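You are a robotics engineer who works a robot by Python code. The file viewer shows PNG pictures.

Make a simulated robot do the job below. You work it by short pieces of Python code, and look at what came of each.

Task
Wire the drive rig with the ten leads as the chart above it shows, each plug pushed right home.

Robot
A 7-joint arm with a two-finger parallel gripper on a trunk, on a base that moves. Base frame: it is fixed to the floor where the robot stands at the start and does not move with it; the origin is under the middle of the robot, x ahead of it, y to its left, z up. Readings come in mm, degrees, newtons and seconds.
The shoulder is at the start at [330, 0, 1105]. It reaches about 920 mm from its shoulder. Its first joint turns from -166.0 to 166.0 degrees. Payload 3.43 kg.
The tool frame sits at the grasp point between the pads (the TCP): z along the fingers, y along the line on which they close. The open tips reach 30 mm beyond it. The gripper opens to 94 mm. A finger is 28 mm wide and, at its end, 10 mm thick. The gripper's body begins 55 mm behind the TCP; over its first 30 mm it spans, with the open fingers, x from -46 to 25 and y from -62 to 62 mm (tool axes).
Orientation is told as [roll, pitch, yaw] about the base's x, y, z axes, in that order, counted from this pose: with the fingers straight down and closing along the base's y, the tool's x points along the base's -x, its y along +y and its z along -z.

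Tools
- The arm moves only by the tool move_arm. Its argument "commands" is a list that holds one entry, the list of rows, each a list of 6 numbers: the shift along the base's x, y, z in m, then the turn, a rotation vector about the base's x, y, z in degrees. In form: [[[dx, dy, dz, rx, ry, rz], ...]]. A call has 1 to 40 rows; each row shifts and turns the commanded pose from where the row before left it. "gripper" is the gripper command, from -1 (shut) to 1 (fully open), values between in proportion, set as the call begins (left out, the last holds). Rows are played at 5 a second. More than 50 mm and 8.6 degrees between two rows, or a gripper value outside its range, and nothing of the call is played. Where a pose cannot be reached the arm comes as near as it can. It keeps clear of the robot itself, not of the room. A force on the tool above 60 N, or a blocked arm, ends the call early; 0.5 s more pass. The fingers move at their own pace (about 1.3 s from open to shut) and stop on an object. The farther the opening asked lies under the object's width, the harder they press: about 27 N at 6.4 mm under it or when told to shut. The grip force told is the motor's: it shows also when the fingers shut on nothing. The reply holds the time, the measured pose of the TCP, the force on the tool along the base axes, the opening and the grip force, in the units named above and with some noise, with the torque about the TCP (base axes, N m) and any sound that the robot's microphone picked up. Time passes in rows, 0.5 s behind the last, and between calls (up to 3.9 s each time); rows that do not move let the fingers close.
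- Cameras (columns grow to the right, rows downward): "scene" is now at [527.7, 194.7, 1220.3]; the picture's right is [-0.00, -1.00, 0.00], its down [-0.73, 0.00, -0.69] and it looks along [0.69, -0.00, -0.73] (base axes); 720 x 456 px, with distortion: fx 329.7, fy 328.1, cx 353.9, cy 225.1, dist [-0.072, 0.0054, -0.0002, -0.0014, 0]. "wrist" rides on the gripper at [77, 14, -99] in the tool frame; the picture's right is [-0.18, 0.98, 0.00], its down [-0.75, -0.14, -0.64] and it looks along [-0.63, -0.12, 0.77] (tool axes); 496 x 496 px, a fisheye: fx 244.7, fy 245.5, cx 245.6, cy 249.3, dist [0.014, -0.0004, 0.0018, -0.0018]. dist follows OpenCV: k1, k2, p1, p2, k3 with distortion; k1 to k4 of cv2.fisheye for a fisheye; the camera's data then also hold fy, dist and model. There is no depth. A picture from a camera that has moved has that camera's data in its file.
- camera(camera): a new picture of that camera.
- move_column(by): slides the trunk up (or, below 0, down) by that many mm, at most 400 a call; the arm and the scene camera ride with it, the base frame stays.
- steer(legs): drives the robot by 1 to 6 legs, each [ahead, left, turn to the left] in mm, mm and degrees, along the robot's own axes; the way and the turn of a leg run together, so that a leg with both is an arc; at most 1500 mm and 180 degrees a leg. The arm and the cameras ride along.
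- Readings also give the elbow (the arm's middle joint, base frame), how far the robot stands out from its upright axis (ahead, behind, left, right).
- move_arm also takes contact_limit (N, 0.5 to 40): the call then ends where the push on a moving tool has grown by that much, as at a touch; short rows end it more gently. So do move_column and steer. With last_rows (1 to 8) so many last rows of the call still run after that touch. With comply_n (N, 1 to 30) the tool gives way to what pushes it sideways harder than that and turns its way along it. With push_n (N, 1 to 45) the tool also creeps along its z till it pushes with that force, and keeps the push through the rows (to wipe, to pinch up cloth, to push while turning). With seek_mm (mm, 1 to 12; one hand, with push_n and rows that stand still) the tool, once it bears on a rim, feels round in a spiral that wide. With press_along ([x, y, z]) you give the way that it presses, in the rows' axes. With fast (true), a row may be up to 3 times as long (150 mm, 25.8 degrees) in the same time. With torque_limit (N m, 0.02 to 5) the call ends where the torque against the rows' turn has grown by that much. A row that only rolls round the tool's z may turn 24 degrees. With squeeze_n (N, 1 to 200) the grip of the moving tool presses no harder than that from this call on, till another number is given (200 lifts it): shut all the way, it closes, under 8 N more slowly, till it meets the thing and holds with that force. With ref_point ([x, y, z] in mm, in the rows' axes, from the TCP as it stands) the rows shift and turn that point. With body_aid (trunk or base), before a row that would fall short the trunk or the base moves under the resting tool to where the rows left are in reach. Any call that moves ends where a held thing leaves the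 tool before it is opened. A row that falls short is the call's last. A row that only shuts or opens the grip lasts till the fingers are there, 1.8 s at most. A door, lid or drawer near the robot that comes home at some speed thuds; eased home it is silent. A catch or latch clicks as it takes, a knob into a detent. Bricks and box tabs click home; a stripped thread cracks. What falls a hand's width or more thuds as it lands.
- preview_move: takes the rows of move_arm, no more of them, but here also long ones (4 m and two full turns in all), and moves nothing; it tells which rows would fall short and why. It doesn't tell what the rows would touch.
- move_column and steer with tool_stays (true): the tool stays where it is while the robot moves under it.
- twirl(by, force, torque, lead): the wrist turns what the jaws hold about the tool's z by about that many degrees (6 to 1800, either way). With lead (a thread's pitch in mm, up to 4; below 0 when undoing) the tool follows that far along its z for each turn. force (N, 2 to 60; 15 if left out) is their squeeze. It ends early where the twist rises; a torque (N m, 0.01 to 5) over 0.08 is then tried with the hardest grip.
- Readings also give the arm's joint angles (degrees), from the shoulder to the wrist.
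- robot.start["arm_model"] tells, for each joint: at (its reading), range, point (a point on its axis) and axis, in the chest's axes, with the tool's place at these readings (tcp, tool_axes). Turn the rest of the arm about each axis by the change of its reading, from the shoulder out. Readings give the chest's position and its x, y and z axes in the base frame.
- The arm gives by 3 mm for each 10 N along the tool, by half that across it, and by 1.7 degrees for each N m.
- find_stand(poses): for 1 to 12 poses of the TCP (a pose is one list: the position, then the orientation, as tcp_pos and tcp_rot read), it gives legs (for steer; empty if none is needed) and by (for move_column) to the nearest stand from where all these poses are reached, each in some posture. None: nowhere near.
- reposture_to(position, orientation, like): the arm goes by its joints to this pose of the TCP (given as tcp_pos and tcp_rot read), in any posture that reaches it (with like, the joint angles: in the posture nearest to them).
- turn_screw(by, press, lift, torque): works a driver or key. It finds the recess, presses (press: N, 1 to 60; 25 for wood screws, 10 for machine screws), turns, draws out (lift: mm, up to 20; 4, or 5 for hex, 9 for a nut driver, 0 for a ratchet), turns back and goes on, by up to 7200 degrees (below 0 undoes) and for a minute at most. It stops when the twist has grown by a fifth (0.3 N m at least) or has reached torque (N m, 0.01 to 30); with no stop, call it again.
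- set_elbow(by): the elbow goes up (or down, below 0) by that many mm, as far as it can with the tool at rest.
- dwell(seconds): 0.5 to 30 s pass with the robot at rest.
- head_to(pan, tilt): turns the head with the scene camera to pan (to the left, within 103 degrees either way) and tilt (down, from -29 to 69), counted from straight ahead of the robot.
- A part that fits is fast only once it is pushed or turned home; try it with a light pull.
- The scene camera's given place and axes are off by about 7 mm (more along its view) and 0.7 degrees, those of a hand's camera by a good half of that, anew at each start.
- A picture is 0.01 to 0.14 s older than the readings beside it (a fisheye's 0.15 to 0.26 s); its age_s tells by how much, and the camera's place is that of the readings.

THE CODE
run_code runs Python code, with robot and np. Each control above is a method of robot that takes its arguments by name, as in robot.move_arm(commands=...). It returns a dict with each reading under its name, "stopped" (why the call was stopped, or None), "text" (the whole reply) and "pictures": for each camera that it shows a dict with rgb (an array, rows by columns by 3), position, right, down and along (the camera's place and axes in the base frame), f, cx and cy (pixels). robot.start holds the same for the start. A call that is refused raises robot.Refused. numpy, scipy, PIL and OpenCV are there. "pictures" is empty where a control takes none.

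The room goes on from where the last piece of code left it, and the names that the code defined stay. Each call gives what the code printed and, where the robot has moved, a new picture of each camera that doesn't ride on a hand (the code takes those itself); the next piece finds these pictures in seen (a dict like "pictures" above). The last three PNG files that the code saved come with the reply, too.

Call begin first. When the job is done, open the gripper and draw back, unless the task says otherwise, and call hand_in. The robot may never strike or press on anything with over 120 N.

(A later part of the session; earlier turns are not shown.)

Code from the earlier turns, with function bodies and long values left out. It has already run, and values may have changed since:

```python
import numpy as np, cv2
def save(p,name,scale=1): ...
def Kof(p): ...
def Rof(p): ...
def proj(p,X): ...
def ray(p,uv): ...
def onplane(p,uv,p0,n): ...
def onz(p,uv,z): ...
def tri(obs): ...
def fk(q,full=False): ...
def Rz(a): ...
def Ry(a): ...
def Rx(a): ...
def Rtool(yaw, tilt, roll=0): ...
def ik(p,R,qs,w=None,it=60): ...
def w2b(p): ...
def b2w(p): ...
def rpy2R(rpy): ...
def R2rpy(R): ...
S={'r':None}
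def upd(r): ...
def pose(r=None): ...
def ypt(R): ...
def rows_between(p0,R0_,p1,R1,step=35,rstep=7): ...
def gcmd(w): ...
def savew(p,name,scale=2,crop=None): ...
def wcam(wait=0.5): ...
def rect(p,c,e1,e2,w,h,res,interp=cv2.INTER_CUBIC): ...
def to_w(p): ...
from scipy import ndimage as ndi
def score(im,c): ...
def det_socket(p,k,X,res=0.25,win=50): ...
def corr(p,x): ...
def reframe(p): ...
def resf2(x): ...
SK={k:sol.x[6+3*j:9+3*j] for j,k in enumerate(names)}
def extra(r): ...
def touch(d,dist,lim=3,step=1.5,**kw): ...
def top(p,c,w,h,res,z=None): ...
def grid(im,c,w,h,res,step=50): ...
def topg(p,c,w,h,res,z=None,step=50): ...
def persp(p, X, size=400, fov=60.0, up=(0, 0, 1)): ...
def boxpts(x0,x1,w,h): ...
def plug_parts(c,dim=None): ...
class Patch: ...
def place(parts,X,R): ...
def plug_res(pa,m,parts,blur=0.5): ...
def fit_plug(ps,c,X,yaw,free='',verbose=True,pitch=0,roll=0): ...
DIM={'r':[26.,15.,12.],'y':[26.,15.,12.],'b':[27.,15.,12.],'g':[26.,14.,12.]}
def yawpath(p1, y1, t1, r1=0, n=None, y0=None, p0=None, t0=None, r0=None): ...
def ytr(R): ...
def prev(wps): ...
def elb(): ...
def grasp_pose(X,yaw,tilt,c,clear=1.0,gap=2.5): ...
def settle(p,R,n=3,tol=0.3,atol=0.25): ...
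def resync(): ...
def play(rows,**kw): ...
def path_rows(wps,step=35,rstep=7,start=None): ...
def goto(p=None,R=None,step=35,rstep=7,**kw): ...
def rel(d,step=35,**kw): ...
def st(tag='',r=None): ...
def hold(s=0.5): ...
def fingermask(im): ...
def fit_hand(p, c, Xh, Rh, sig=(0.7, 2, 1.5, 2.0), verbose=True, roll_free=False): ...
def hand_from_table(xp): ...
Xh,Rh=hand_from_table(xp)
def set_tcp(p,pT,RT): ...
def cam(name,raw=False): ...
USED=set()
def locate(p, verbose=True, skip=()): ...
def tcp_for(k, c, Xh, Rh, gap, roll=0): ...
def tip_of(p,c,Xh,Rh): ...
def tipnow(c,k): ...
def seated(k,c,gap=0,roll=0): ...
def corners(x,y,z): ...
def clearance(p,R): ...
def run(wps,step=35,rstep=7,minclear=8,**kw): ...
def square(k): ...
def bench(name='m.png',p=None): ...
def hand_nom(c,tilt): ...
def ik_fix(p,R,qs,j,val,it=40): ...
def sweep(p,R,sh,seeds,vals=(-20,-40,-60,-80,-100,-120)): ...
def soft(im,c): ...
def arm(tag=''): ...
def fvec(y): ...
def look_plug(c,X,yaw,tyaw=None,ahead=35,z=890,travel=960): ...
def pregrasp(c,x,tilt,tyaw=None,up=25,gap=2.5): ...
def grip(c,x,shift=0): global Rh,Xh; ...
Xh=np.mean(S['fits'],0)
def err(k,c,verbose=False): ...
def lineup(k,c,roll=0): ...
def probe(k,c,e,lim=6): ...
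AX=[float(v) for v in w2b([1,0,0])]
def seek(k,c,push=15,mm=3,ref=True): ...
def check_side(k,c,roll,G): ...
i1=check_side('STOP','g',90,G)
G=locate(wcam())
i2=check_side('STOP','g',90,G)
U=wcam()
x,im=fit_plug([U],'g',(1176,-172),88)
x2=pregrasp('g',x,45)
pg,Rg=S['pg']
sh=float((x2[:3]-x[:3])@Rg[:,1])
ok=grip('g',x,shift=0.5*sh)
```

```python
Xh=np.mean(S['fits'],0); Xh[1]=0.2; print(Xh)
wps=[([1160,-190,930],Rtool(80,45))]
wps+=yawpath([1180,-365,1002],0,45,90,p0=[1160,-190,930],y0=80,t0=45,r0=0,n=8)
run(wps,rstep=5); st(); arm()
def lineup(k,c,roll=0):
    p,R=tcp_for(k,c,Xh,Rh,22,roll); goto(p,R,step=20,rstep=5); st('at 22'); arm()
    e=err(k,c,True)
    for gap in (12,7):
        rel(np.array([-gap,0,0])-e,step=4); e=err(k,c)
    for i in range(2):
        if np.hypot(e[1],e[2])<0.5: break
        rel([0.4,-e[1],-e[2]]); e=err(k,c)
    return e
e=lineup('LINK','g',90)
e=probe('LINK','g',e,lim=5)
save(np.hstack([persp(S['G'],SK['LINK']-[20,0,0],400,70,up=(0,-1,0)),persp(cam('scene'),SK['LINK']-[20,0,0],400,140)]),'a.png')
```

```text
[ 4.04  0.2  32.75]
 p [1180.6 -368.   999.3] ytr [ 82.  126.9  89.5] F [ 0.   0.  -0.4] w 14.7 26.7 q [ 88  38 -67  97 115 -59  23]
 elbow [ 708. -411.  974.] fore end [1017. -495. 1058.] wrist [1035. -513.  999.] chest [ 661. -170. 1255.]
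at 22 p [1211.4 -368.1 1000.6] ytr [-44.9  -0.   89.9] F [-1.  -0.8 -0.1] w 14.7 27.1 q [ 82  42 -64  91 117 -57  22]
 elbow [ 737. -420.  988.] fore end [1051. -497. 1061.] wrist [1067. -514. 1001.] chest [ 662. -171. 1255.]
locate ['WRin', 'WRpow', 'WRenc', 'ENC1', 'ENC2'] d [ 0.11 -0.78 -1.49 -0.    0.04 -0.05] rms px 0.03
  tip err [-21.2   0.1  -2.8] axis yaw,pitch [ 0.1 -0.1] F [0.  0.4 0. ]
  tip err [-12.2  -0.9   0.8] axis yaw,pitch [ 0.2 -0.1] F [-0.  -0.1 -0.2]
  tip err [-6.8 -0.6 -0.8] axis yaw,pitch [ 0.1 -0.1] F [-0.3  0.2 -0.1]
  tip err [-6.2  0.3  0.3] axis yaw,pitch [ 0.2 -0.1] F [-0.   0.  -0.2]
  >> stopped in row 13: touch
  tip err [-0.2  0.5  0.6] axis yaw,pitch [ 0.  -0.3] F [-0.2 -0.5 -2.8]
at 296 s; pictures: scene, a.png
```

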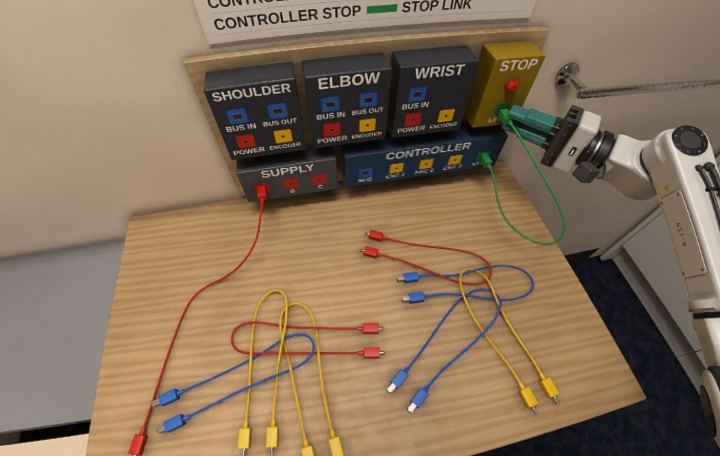

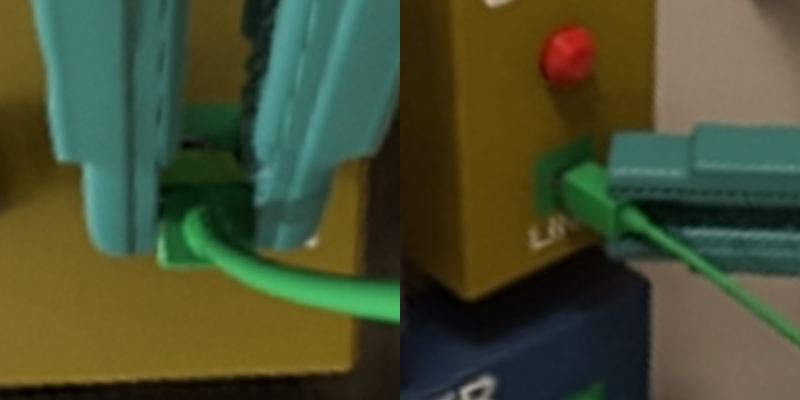

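```python
e=seek('LINK','g'); st()
snap='snap' in S['extra']
if snap:
    play([[0]*6]*2,gripper=gcmd(27)); USED.add('LINK')
    rel([-14,-42,0],step=10); rel([-10,-10,60])
    G=locate(wcam()); save(check_side('LINK','g',90,G),'a.png')
```

```text
>> the tool went since the first touch: [8.3, 0.6, -1.9] | heard: snap | stopped in row 5: it sank and bears again, or is held from two sides; the commanded pose is now the measured one
  tip err [ 8.2 -0.3  0.6] axis yaw,pitch [1.4 1.4] F [-2.1  0.1 -0. ]
 p [1242.1 -369.9 1003.5] ytr [ 143.4 -172.9   87.6] F [-2.1  0.1 -0. ] w 14.6 27.2 q [ 74  43 -58  82 120 -59  17]
locate ['WRin', 'WRpow', 'WRenc', 'ENC3'] d [ 0.58 -0.78 -1.71 -0.01  0.01 -0.06] rms px 0.06
at 303 s; pictures: scene, a.png
```

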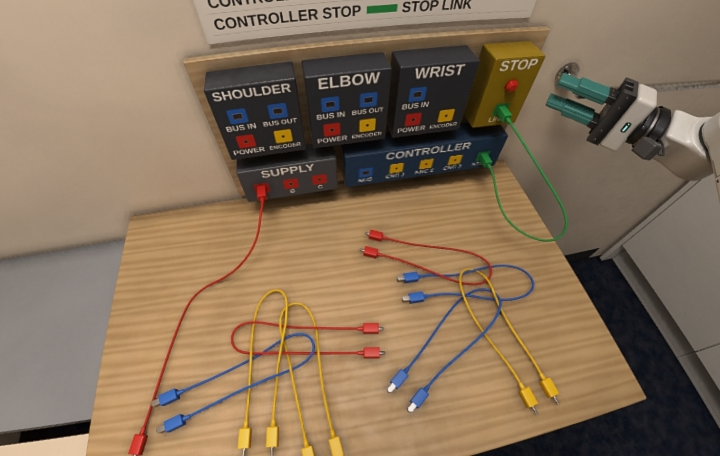

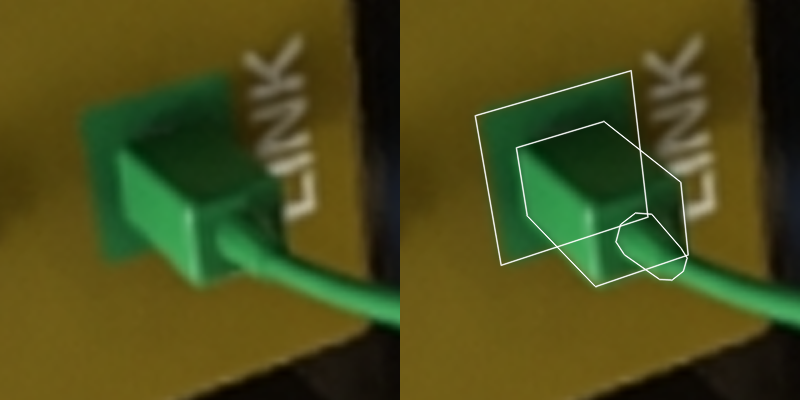

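```python
goto([1170,-420,1110],Rtool(0,45,90))
run(yawpath([1140,-260,1100],50,15,0,y0=0,t0=45,r0=90,n=8),rstep=6)
goto([1150,-110,980],Rtool(60,10))
x=look_plug('r',(1178,-100),63,ahead=25,z=895)
x2=pregrasp('r',x,35)
pg,Rg=S['pg']; sh=float((x2[:3]-x[:3])@Rg[:,1]); print('side shift',sh)
if abs(sh)<2.5: ok=grip('r',x,shift=0.5*sh); print(ok)
```

```text
r [1177.9 -101.8  806.6   61.8    0.     0.    26.    15.    12. ] rms 0.164
pre p [1167.9 -117.8  859.7] ytr [61.8 35.2  0.1] F [ 0.4 -0.1  0.1] w 29.1 0.0 q [  64   56 -102  111   61  -58  -12]
 elbow [ 834. -422. 1041.] fore end [1063. -183. 1036.] wrist [1114. -222. 1028.] chest [ 661. -170. 1255.]
clear [48. 50.]
r [1179.  -101.7  806.6   61.1    0.     0.    26.    15.    12. ] rms 0.16
side shift -0.9985607046237799
  >> stopped in row 10: touch
touch p [1171.6 -116.8  832.6] ytr [61.9 35.1  0.2] F [-0.4  0.7  1.5] w 29.0 0.0 q [  63   54 -103  108   60  -56  -14]
shut p [1170.7 -117.   834.6] ytr [61.7 35.   0.2] F [ 0.1  0.1 -0.1] w 14.6 26.5 q [  64   54 -103  108   60  -57  -14]
from table [ 1.26  0.2  32.94]
hand fit d(along,side,up,pitch) [ 0.1 -0.3  0.1  0. ] rms 0.154 Xh [ 1.1 -0.1 32.9]
hand fit d(along,side,up,pitch) [ 1.  -0.3  0.1 -0.5] rms 0.183 Xh [ 0.4 -0.1 33.5]
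True
at 324 s; pictures: scene, look.png, pre.png, hand.png
```

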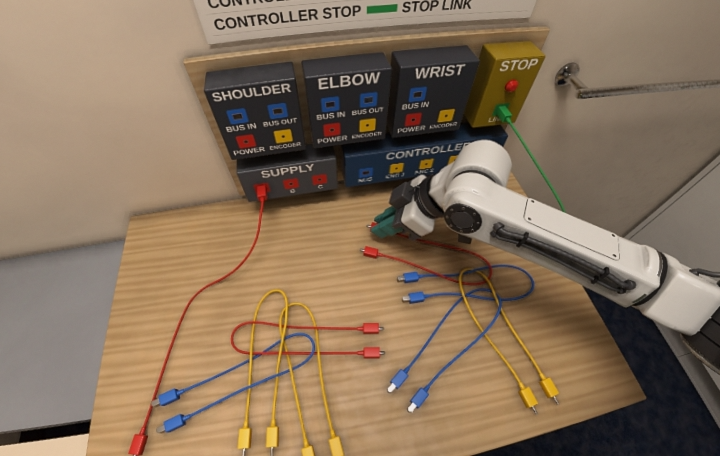

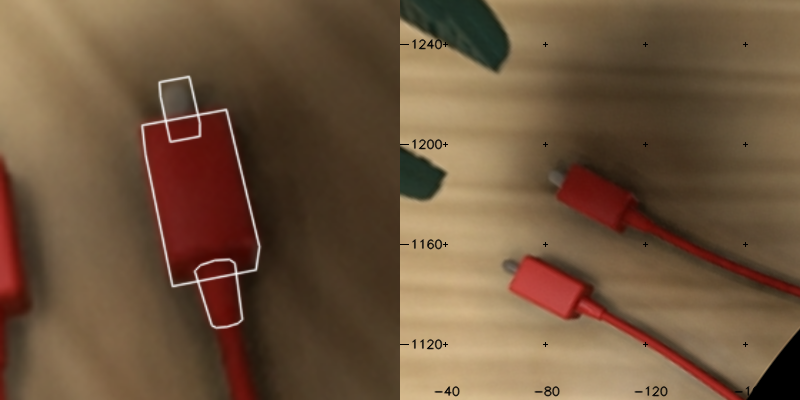

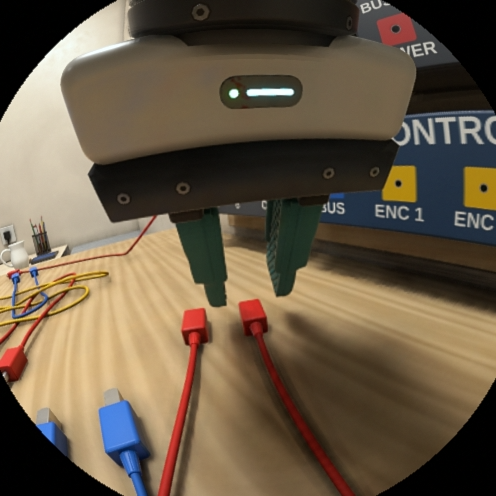

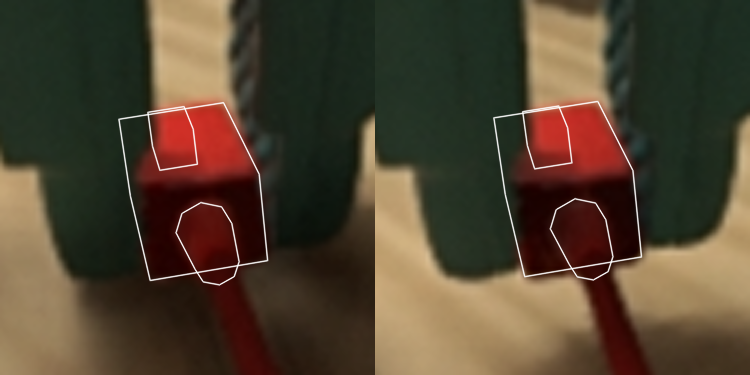

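```python
def usefit():
    global Xh
    Xh=np.mean(S['fits'],0); Xh[1]=0.5*(Xh[1]+0.2); print('Xh',Xh)
def insert(k,c,roll=0,release=True):
    e=lineup(k,c,roll); e=probe(k,c,e,lim=5); e0=e.copy(); heard='snap' in S['extra']
    e=seek(k,c,mm=3.5); heard=heard or 'snap' in S['extra']
    print('RESULT',k,'snap',heard,'depth',round(e[0],1),'width',S['r']['grip_width'])
    if heard and release: let_go(k,c,roll)
    else: savew(S['G'],'w.png',1.5)
    return heard
def let_go(k,c,roll=0):
    play([[0]*6]*2,gripper=gcmd(27)); USED.add(k); R=S['cmd'][1]
    if abs(roll)>60:
        rel([-14,-42*np.sign(roll),0],step=10); rel([-10,-10*np.sign(roll),60])
    else:
        up=Rx(roll)[:,2]; rel(np.array([-14,0,0])+36*up,step=10); rel(np.array([-15,0,0])+45*up)
    G=locate(wcam(),False); save(check_side(k,c,roll if c in 'ry' else 90,G),'chk.png')
usefit()
run(yawpath([1180,20,925],10,35),step=25)
insert('B','r')
```

```text
Xh [ 0.74  0.06 33.18]
at 22 p [1211.9   46.7  914.2] ytr [ 0.1 35.1  0.2] F [-0.4 -0.2 -0.2] w 14.6 27.3 q [ 23  44 -83 103  12 -91  67]
 elbow [ 919. -232.  994.] fore end [1044.   70. 1049.] wrist [1093.   45. 1083.] chest [ 662. -170. 1256.]
locate ['WRin', 'WRpow', 'BUS', 'ENC1'] d [-0.42 -0.44 -0.05 -0.01  0.03 -0.03] rms px 0.02
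  tip err [-22.9   0.2  -0.2] axis yaw,pitch [0.3 0.1] F [ 0.3 -0.3  0.5]
  tip err [-13.2   0.4  -0.4] axis yaw,pitch [0.3 0.1] F [-0.1 -0.1 -0. ]
  tip err [-6.8 -0.4 -0.2] axis yaw,pitch [0.2 0.1] F [-0.2 -0.3 -0.4]
  >> stopped in row 13: touch
  tip err [1.8 0.3 0.9] axis yaw,pitch [0.4 0.4] F [-0.2  1.   2. ]
  >> the tool went since the first touch: [6.6, 3.4, 1.9] | heard: snap | stopped in row 5: it sank and bears again, or is held from two sides; the commanded pose is now the measured one
  tip err [8.7 0.3 0.6] axis yaw,pitch [-0.8 -2.9] F [-2.4 -0.6  1. ]
RESULT B snap True depth 8.7 width 14.6
at 342 s; pictures: scene, chk.png
```

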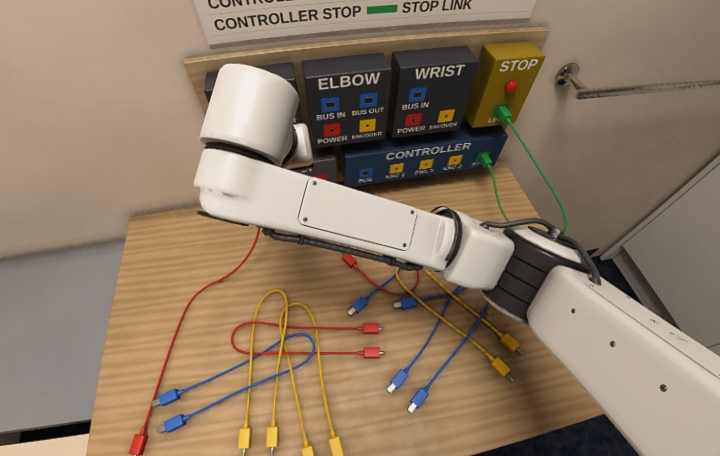

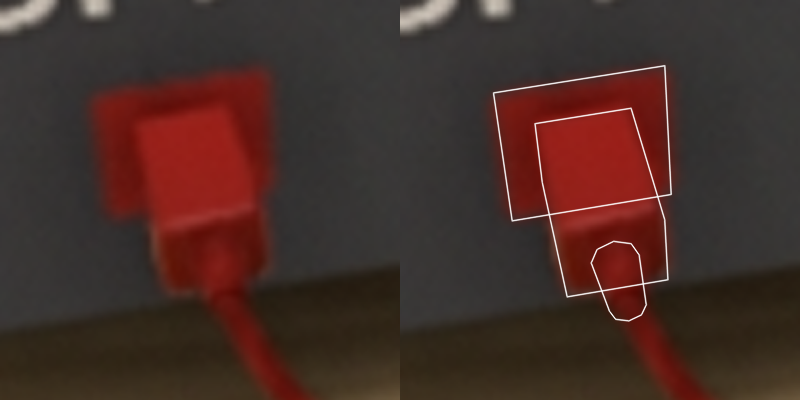

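```python
def park():
    p=S['cmd'][0]
    if p[0]>1130 or p[2]<1040: goto([min(p[0],1120),p[1],1060])
    run(yawpath([1010,-430,1120],60,0)); 
park(); st()
upd(robot.head_to(pan=-5,tilt=60))
M=bench()
```

```text
p [1007.  -431.6 1120.2] ytr [59.7  0.3 -0.1] F [ 0.6  0.6 -0.1] w 27.0 0.0 q [ 94  91 -79 128  97 -98 -24]
at 348 s; pictures: scene, m.png
```

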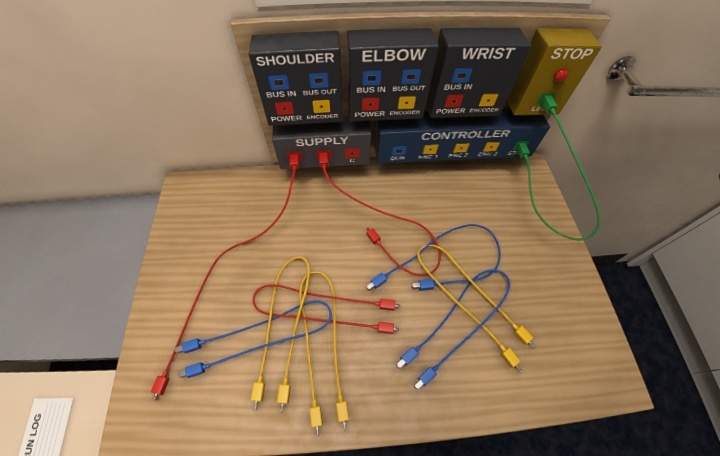

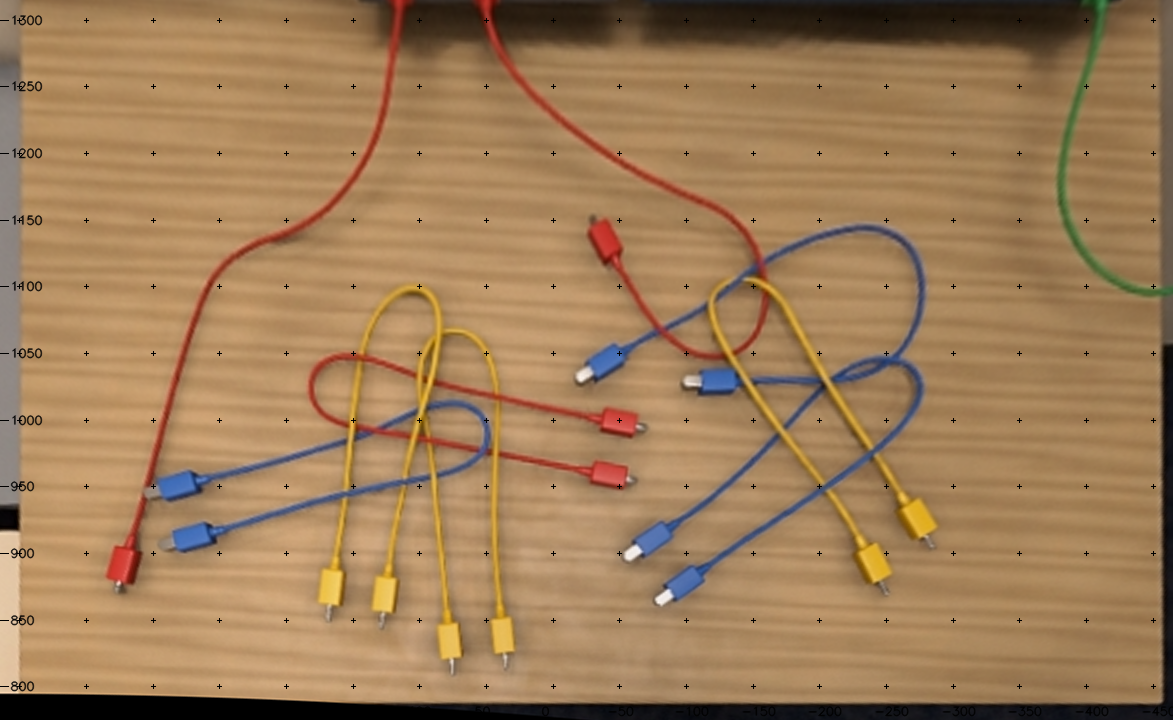

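```python
run(yawpath([1120,-200,1000],0,0)); goto([1135,-200,900],Rtool(0,0)); V=wcam(); st(); arm()
save(topg(V,(1060,-170),300,190,0.3,z=808),'a.png')
goto([1100,-100,960],Rtool(0,0));goto([1100,90,960],Rtool(0,0)); goto([1095,100,900],Rtool(0,0)); V=wcam(); st(); arm()
save(topg(V,(1020,100),240,190,0.27,z=808),'b.png')
```

```text
p [1134.6 -201.1  899.5] ytr [ 0.1 -0.  -0.1] F [ 0.1 -0.2 -0.2] w 27.0 0.0 q [  57   75 -104  115   71  -84   62]
 elbow [ 893. -443. 1150.] fore end [1077. -171. 1106.] wrist [1134. -201. 1106.] chest [ 661. -170. 1254.]
 p [1094.7  100.7  901.2] ytr [-0.   0.1  0.3] F [-0.  -0.1 -0.1] w 27.0 0.0 q [ 18  72 -98 107  70 -87  92]
 elbow [1011. -231. 1134.] fore end [1031.   99. 1107.] wrist [1095.  102. 1107.] chest [ 663. -169. 1253.]
at 356 s; pictures: scene, a.png, b.png
```

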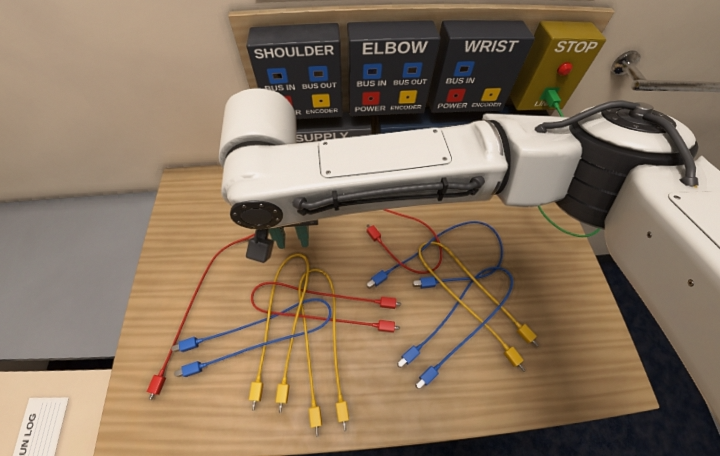

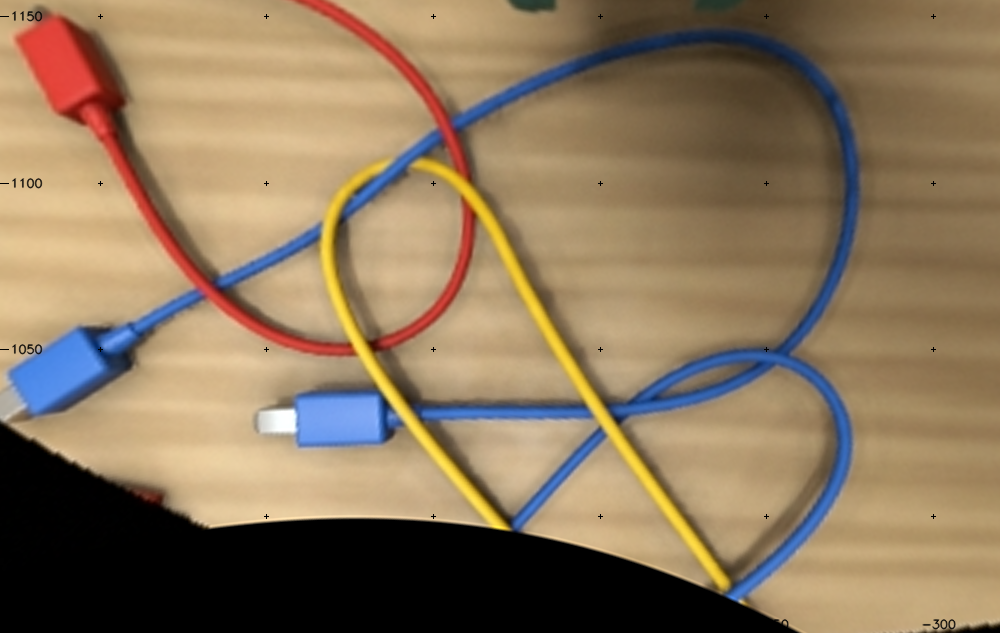

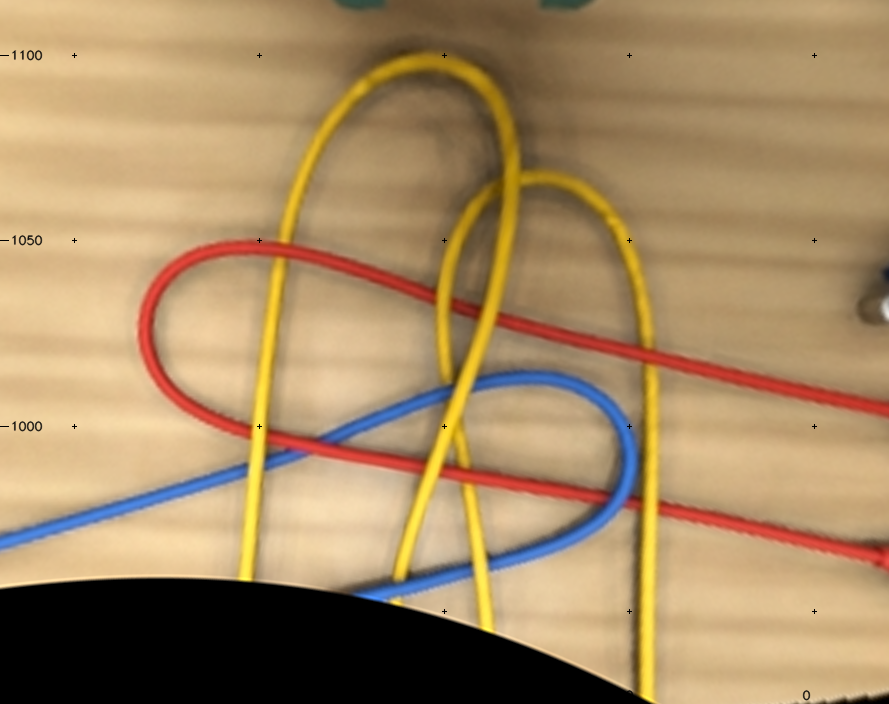

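```python
def cable_at(V,c,P,rad=12,z=803):
    im=top(V,P,2*rad+20,2*rad+20,0.25,z); m=soft(im,c); n=m.shape[0]; yy,xx=np.mgrid[:n,:n]; c0=(n-1)/2
    w=m*(np.hypot(xx-c0,yy-c0)*0.25<rad); cy,cx=ndi.center_of_mass(w)
    w=m*(np.hypot(xx-cx,yy-cy)*0.25<rad); cy,cx=ndi.center_of_mass(w)
    D=np.stack([-(yy-cy).ravel(),-(xx-cx).ravel()],1); C=(D*w.ravel()[:,None]).T@D; v=np.linalg.eigh(C)[1][:,1]
    return np.array([P[0]-(cy-c0)*.25,P[1]-(cx-c0)*.25]),np.degrees(np.arctan2(v[1],v[0])),w.sum()/16
def grab_cable(c,P,yaw,z=803):
    run(yawpath([P[0],P[1],970],yaw,0),gripper=gcmd(22))
    goto(np.r_[np.array(P)+fvec(yaw)[:2]*30,885],Rtool(yaw,0)); V=wcam()
    Q,ang,ar=cable_at(V,c,P,z=z); ang=yaw+(ang-yaw+90)%180-90; print('cable',Q,round(ang),'area',round(ar))
    save(topg(V,Q,120,120,0.3,z=z,step=20),'look.png')
    if not 50<ar<170: return False
    goto([Q[0],Q[1],860],Rtool(ang,0)); goto([Q[0],Q[1],836],step=8,contact_limit=5)
    touch([0,0,-1],9,lim=2.5,step=1); hold(); st('touch'); rel([0,0,0.8])
    play([[0]*6]*2,gripper=-1); hold(); st('shut'); return True
goto([1080,50,980])
ok=grab_cable('b',(1095,-276),0)
if ok:
    goto([1080,-290,900],step=10,contact_limit=8); st()
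    save(cam('scene'),'a.png',1.5)
```

```text
cable [1094.93 -277.65] -4 area 99
  >> stopped in row 8: touch
touch p [1094.7 -278.4  829.5] ytr [-3.6 -0.   0. ] F [-0.3 -0.3  1.6] w 21.6 0.0 q [  69   69 -112  114   62  -80   56]
shut p [1094.4 -279.4  831.2] ytr [-3.6  0.1 -0. ] F [-0.   0.4 -0.2] w 2.8 27.0 q [  69   69 -112  114   62  -80   56]
 p [1082.2 -289.1  901.2] ytr [-3.6  0.1 -0. ] F [0.1 0.4 0.2] w 2.8 27.0 q [  73   75 -106  122   69  -85   58]
at 372 s; pictures: scene, look.png, a.png
```

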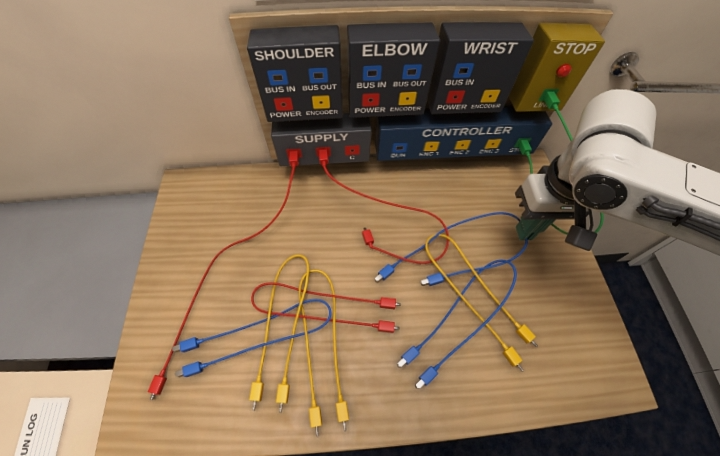

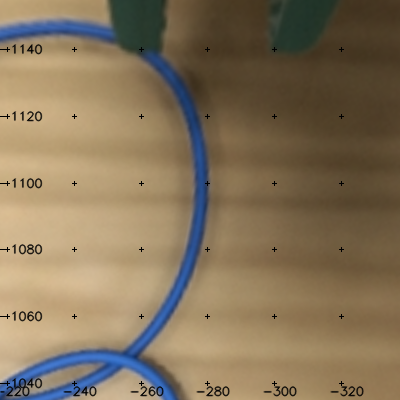

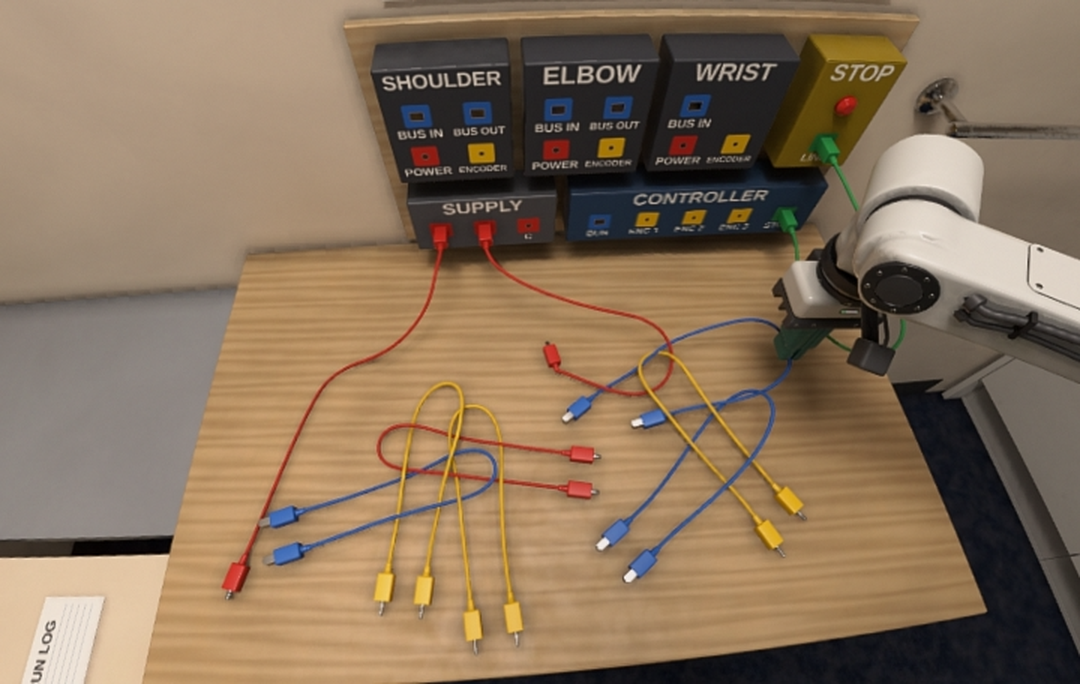

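```python
def film(ps,R=None,lim=5,crop=(250,120,720,420),name='f.png',step=12):
    fr=[]
    for p in ps:
        r=goto(p,R,step=step,contact_limit=lim); hold(); st()
        a=cam('scene')['rgb']; fr.append(a[crop[1]:crop[3],crop[0]:crop[2]])
        if r['stopped']: break
    while len(fr)%2: fr.append(np.zeros_like(fr[0]))
    save(np.vstack([np.hstack(fr[i:i+2]) for i in range(0,len(fr),2)]),name,1.2)
film([(1060,-305,950),(1045,-320,1000),(1030,-335,1050),(1020,-345,1100)])
```

```text
p [1060.3 -304.7  950.7] ytr [-3.6  0.1 -0. ] F [ 0.   0.2 -0.5] w 2.8 27.0 q [  77   79 -102  129   74  -88   58]
 p [1045.1 -320.1 1000. ] ytr [-3.6  0.1 -0. ] F [ 0.2  0.6 -0.4] w 2.8 26.9 q [ 80  83 -96 132  81 -90  57]
 p [1031.7 -333.4 1051.5] ytr [-3.6  0.1 -0. ] F [ 0.   0.3 -0.4] w 2.8 26.6 q [ 84  87 -88 135  89 -93  56]
 p [1020.  -346.5 1099.8] ytr [-3.6  0.1 -0. ] F [ 0.1  0.3 -0. ] w 2.8 27.3 q [ 86  90 -82 135  96 -96  55]
at 384 s; pictures: scene, f.png
```

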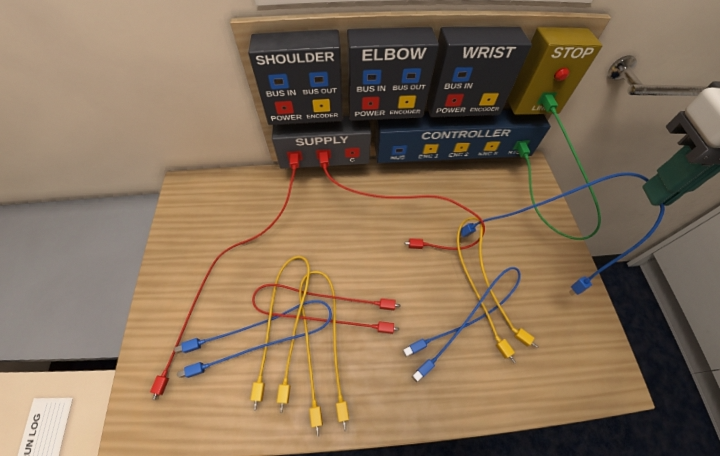

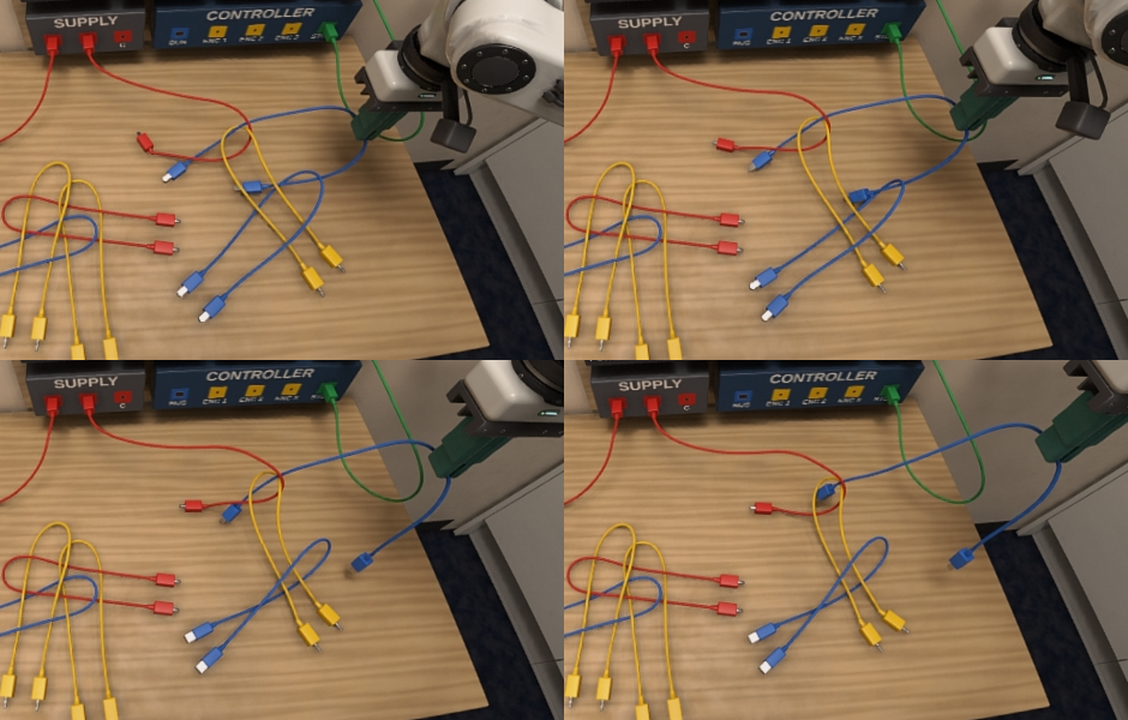

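```python
film([(1005,-345,1135),(990,-345,1170)])
```

```text
p [1006.  -345.4 1137.2] ytr [-3.6  0.1 -0. ] F [ 0.3  0.2 -0.8] w 2.8 27.2 q [ 87  93 -76 136 102 -98  55]
 p [ 989.4 -345.2 1169.6] ytr [-3.6  0.1 -0. ] F [-0.2 -0.3 -0.8] w 2.8 26.9 q [ 90  97 -71 137 109 -97  55]
at 390 s; pictures: scene, f.png
```

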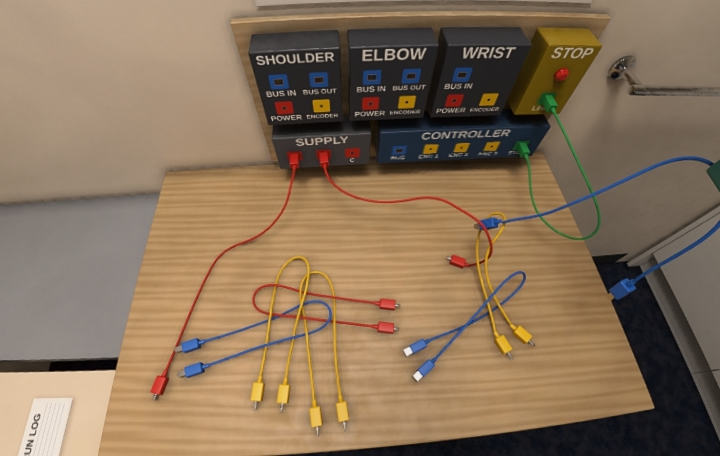

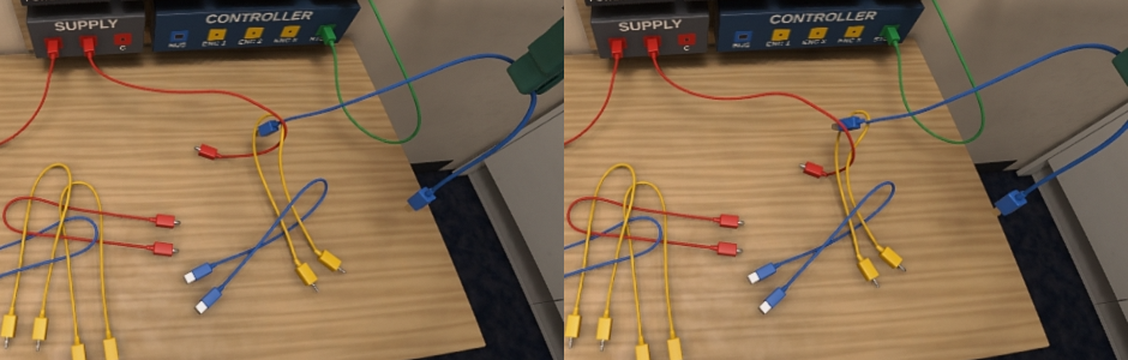

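```python
A1=cam('scene'); W=cam('wrist')
v=ray(A1,(488,224))[0]
save(np.hstack([persp(A1,A1['position']+v*560,500,220),persp(W,[1070,-250,860],500,260,up=(1,0,0))]),'a.png')
```

```text
at 391 s; pictures: a.png
```

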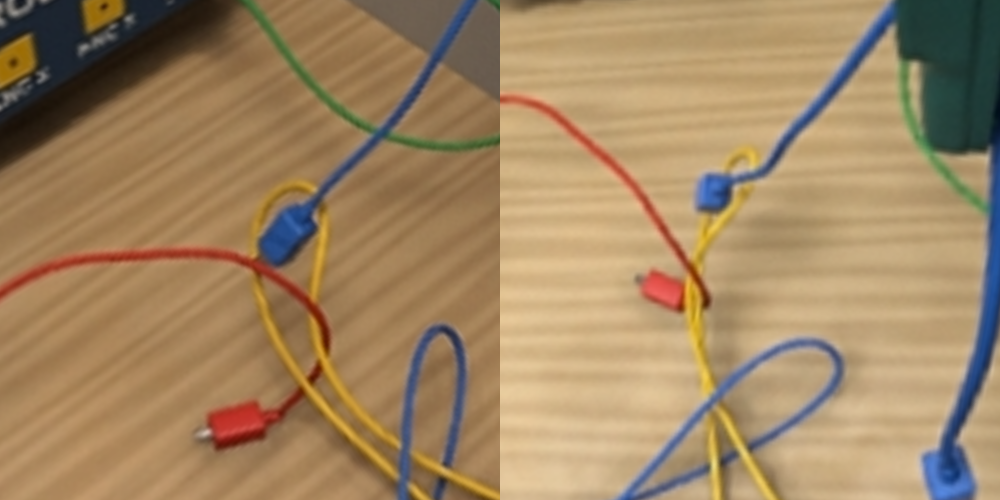

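```python
hold(1.5); film([(985,-345,1172),(970,-345,1180)],crop=(300,100,720,420))
```

```text
p [ 983.9 -344.5 1171.4] ytr [-3.6  0.1 -0. ] F [ 0.  -0.1 -1. ] w 2.8 27.0 q [ 90  97 -70 138 109 -97  55]
 p [ 971.1 -343.6 1180.9] ytr [-3.6  0.1 -0. ] F [ 0.   0.1 -0.5] w 2.8 26.9 q [ 92  98 -68 139 112 -98  55]
at 396 s; pictures: scene, f.png
```

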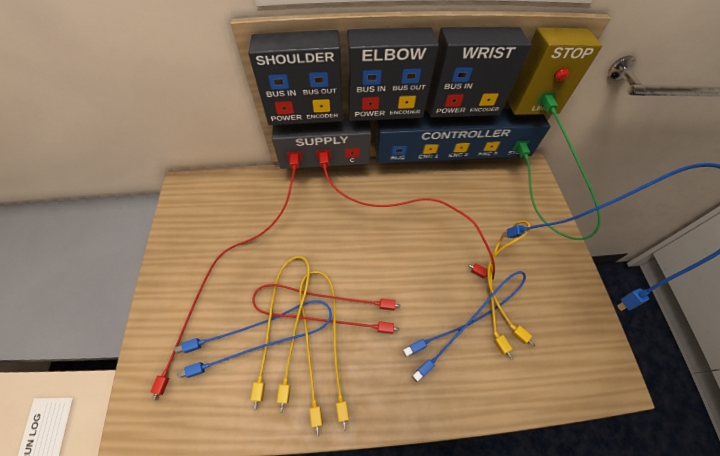

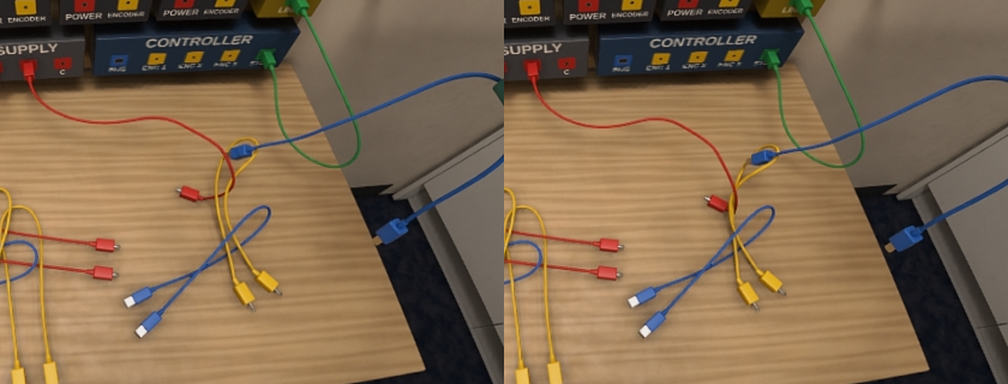

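```python
hold(2)
A1=cam('scene'); W=cam('wrist')
pa=Patch(W,[1040,-260,880],200,500); m=soft(pa.im,'b')>0.5; e=ndi.binary_erosion(m,iterations=10); lab,n=ndi.label(e)
for i in range(1,n+1):
    cy,cx=ndi.center_of_mass(lab==i); X=pa.C+pa.d*pa.D+pa.e1*(cx-249.5)*pa.res+pa.e2*(cy-249.5)*pa.res
    Xp,er=tri([(W,proj(W,X)[0]),(A1,np.array([514,232.]))]); print(Xp,er)
    if np.abs(er).max()<5: XB=Xp
save(np.hstack([persp(A1,XB,500,140),persp(W,XB,500,140,up=(1,0,0))]),'a.png')
```

```text
[1067.89 -329.29  807.94] [array([15. , 20.4]), array([14.6, 23.4])]
Traceback (most recent call last):
  File "code55", line 9, in <module>
    save(np.hstack([persp(A1,XB,500,140),persp(W,XB,500,140,up=(1,0,0))]),'a.png')
                             ^^
NameError: name 'XB' is not defined
at 401 s; pictures: scene
```

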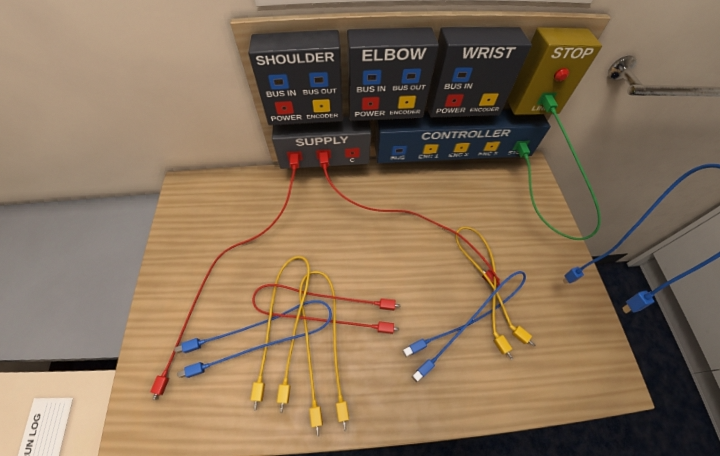

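```python
goto([1000,-335,1165],step=10)
fr=[]
for p in [(990,-340,1080),(975,-350,1020),(910,-375,920),(860,-390,845)]:
    goto(p,step=12); hold(); fr.append(cam('scene')['rgb'][130:456,350:720]); st()
save(np.vstack([np.hstack(fr[:2]),np.hstack(fr[2:])]),'f.png',1.2); arm()
```

```text
p [ 988.7 -340.6 1081.8] ytr [-3.6 -0.   0. ] F [-0.3  0.1 -0.4] w 2.8 26.7 q [ 90  91 -85 141  95 -92  56]
 p [ 974.7 -347.4 1019.9] ytr [-3.6  0.1 -0. ] F [ 0.1 -0.  -0.2] w 2.8 26.3 q [ 93  85 -95 143  83 -91  55]
 p [ 910.8 -373.3  920.6] ytr [-3.6  0.1 -0. ] F [-0.4  0.1 -0.1] w 2.8 26.7 q [ 105   79 -115  144   63  -85   47]
 p [ 860.7 -391.2  845.2] ytr [-3.6  0.1 -0. ] F [-0.1  0.3 -0. ] w 2.8 27.2 q [ 114   75 -129  140   50  -79   40]
 elbow [ 550. -508. 1137.] fore end [ 822. -341. 1049.] wrist [ 861. -392. 1049.] chest [ 662. -172. 1255.]
at 413 s; pictures: scene, f.png
```

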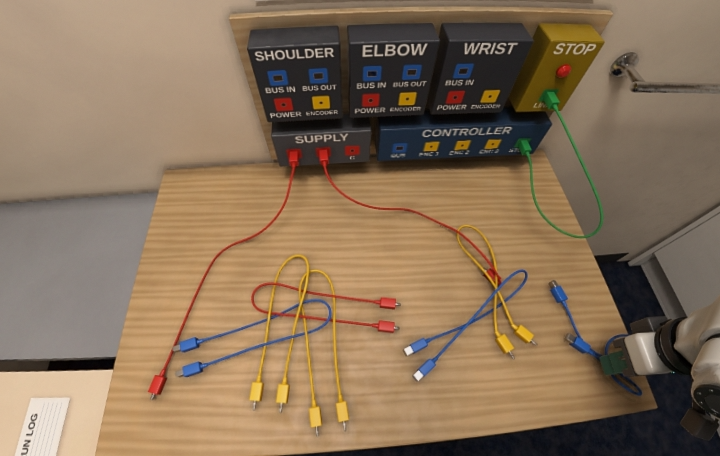

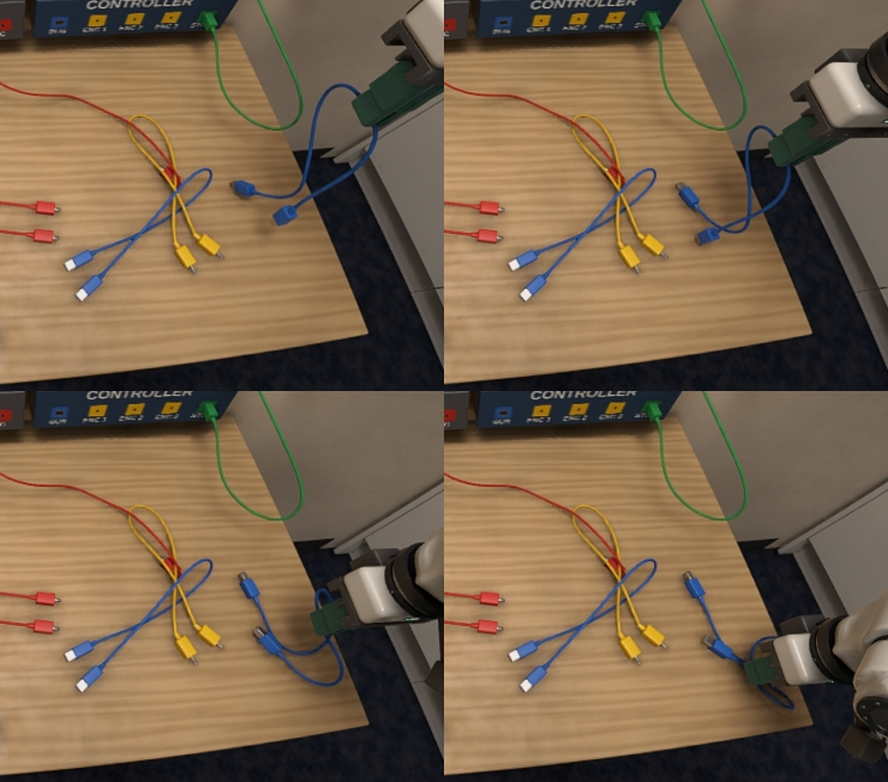

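```python
goto([865,-385,836],step=5); play([[0]*6]*3,gripper=gcmd(29)); rel([0,0,40],step=10); goto([960,-370,960])
goto([1075,-240,950],Rtool(0,0)); goto([1075,-235,905]); V=wcam()
save(topg(V,(1030,-235),200,190,0.3,z=808),'a.png')
goto([1050,-260,1000]); park(); M=bench()
```

```text
at 424 s; pictures: scene, a.png, m.png
```

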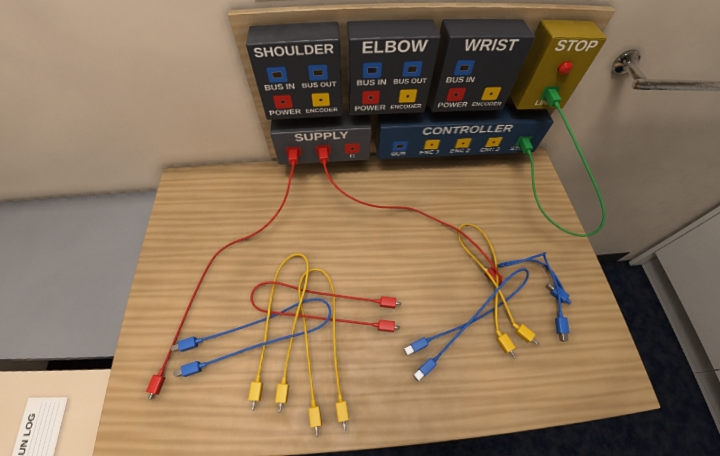

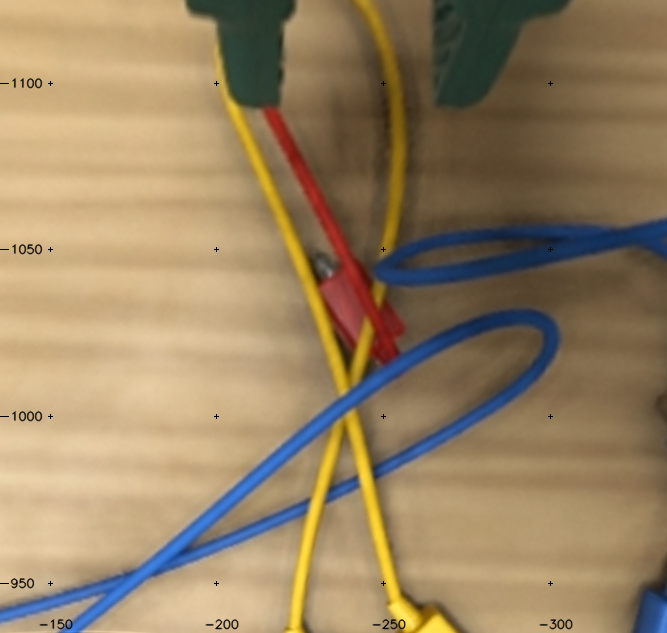

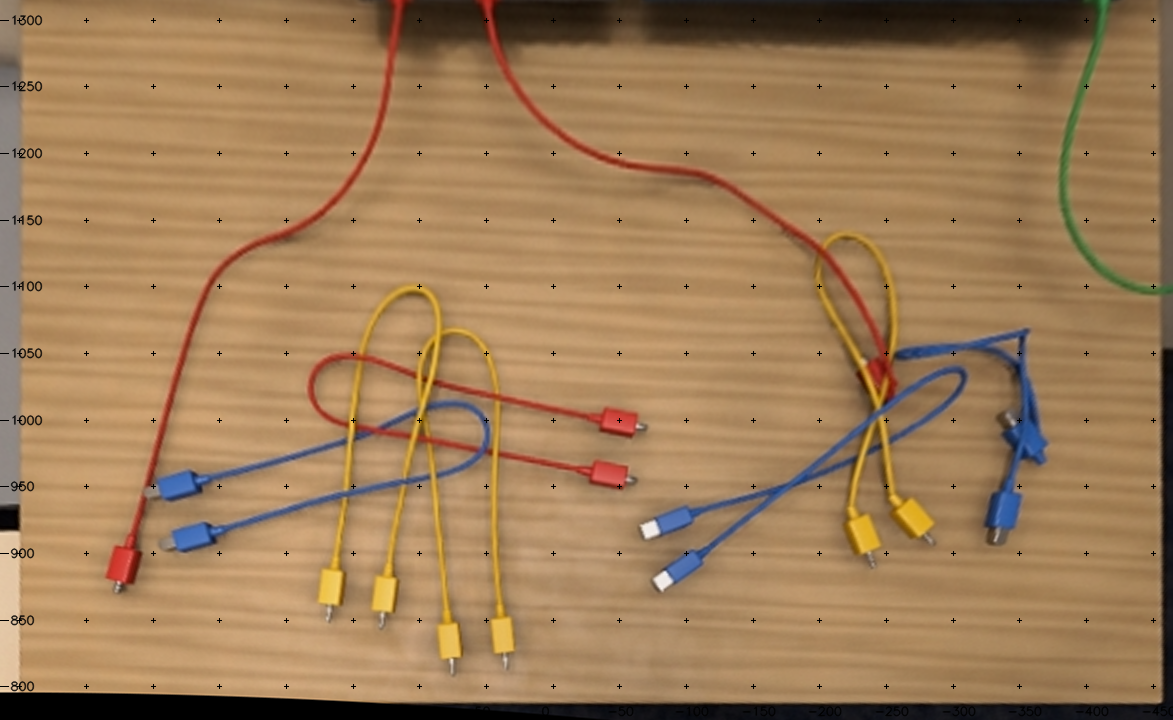

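```python
run(yawpath([1010,-180,1020],-60,15)); goto([1010,-215,935],Rtool(-60,25)); V=wcam(); st(); arm(); savew(V,'a.png',2,crop=(60,200,440,496))
goto([1000,-230,1000],Rtool(-20,20)); goto([1020,-290,945],Rtool(0,25)); V2=wcam(); st(); savew(V2,'b.png',2,crop=(60,200,440,496))
```

```text
off by [   3.4  -101.64   38.8 ] [ 3.88  5.21 48.42]
  >> out of reach, approached as far as the arm can: row 13 (row 13: joint 4, 6 at its end (1 is at the shoulder); short by 8.0 mm and 3.0 degrees)
  off by [  6.06 -65.03 121.4 ] [ 9.98 13.6  47.12]
  >> out of reach, approached as far as the arm can: row 1 (row 1: joint 4, 6 at its end (1 is at the shoulder); short by 14.0 mm and 5.0 degrees)
 p [1015.9 -280.2 1056.6] ytr [-12.6   8.8   0. ] F [-0.4 -0.   0.2] w 29.1 0.2 q [  79   65  -78  146   76 -115   74]
 elbow [ 769. -493. 1103.] fore end [ 927. -241. 1249.] wrist [ 983. -272. 1258.] chest [ 660. -169. 1252.]
  off by [ 13.49 -49.6   54.8 ] [ 3.25 10.83  7.55]
  >> out of reach, approached as far as the arm can: row 1 (row 1: joint 4, 6 at its end (1 is at the shoulder); short by 25.0 mm and 4.0 degrees)
  off by [-3.37  7.26 99.9 ] [  1.82  15.32 -12.02]
  >> out of reach, approached as far as the arm can: row 1 (row 1: joint 4, 6 at its end (1 is at the shoulder); short by 18.0 mm and 4.0 degrees)
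 p [1016.6 -282.7 1045.1] ytr [-12.1   9.6   0.2] F [0.  0.1 0.2] w 29.1 0.1 q [  80   63  -80  146   71 -115   71]
at 430 s; pictures: scene, a.png, b.png
```

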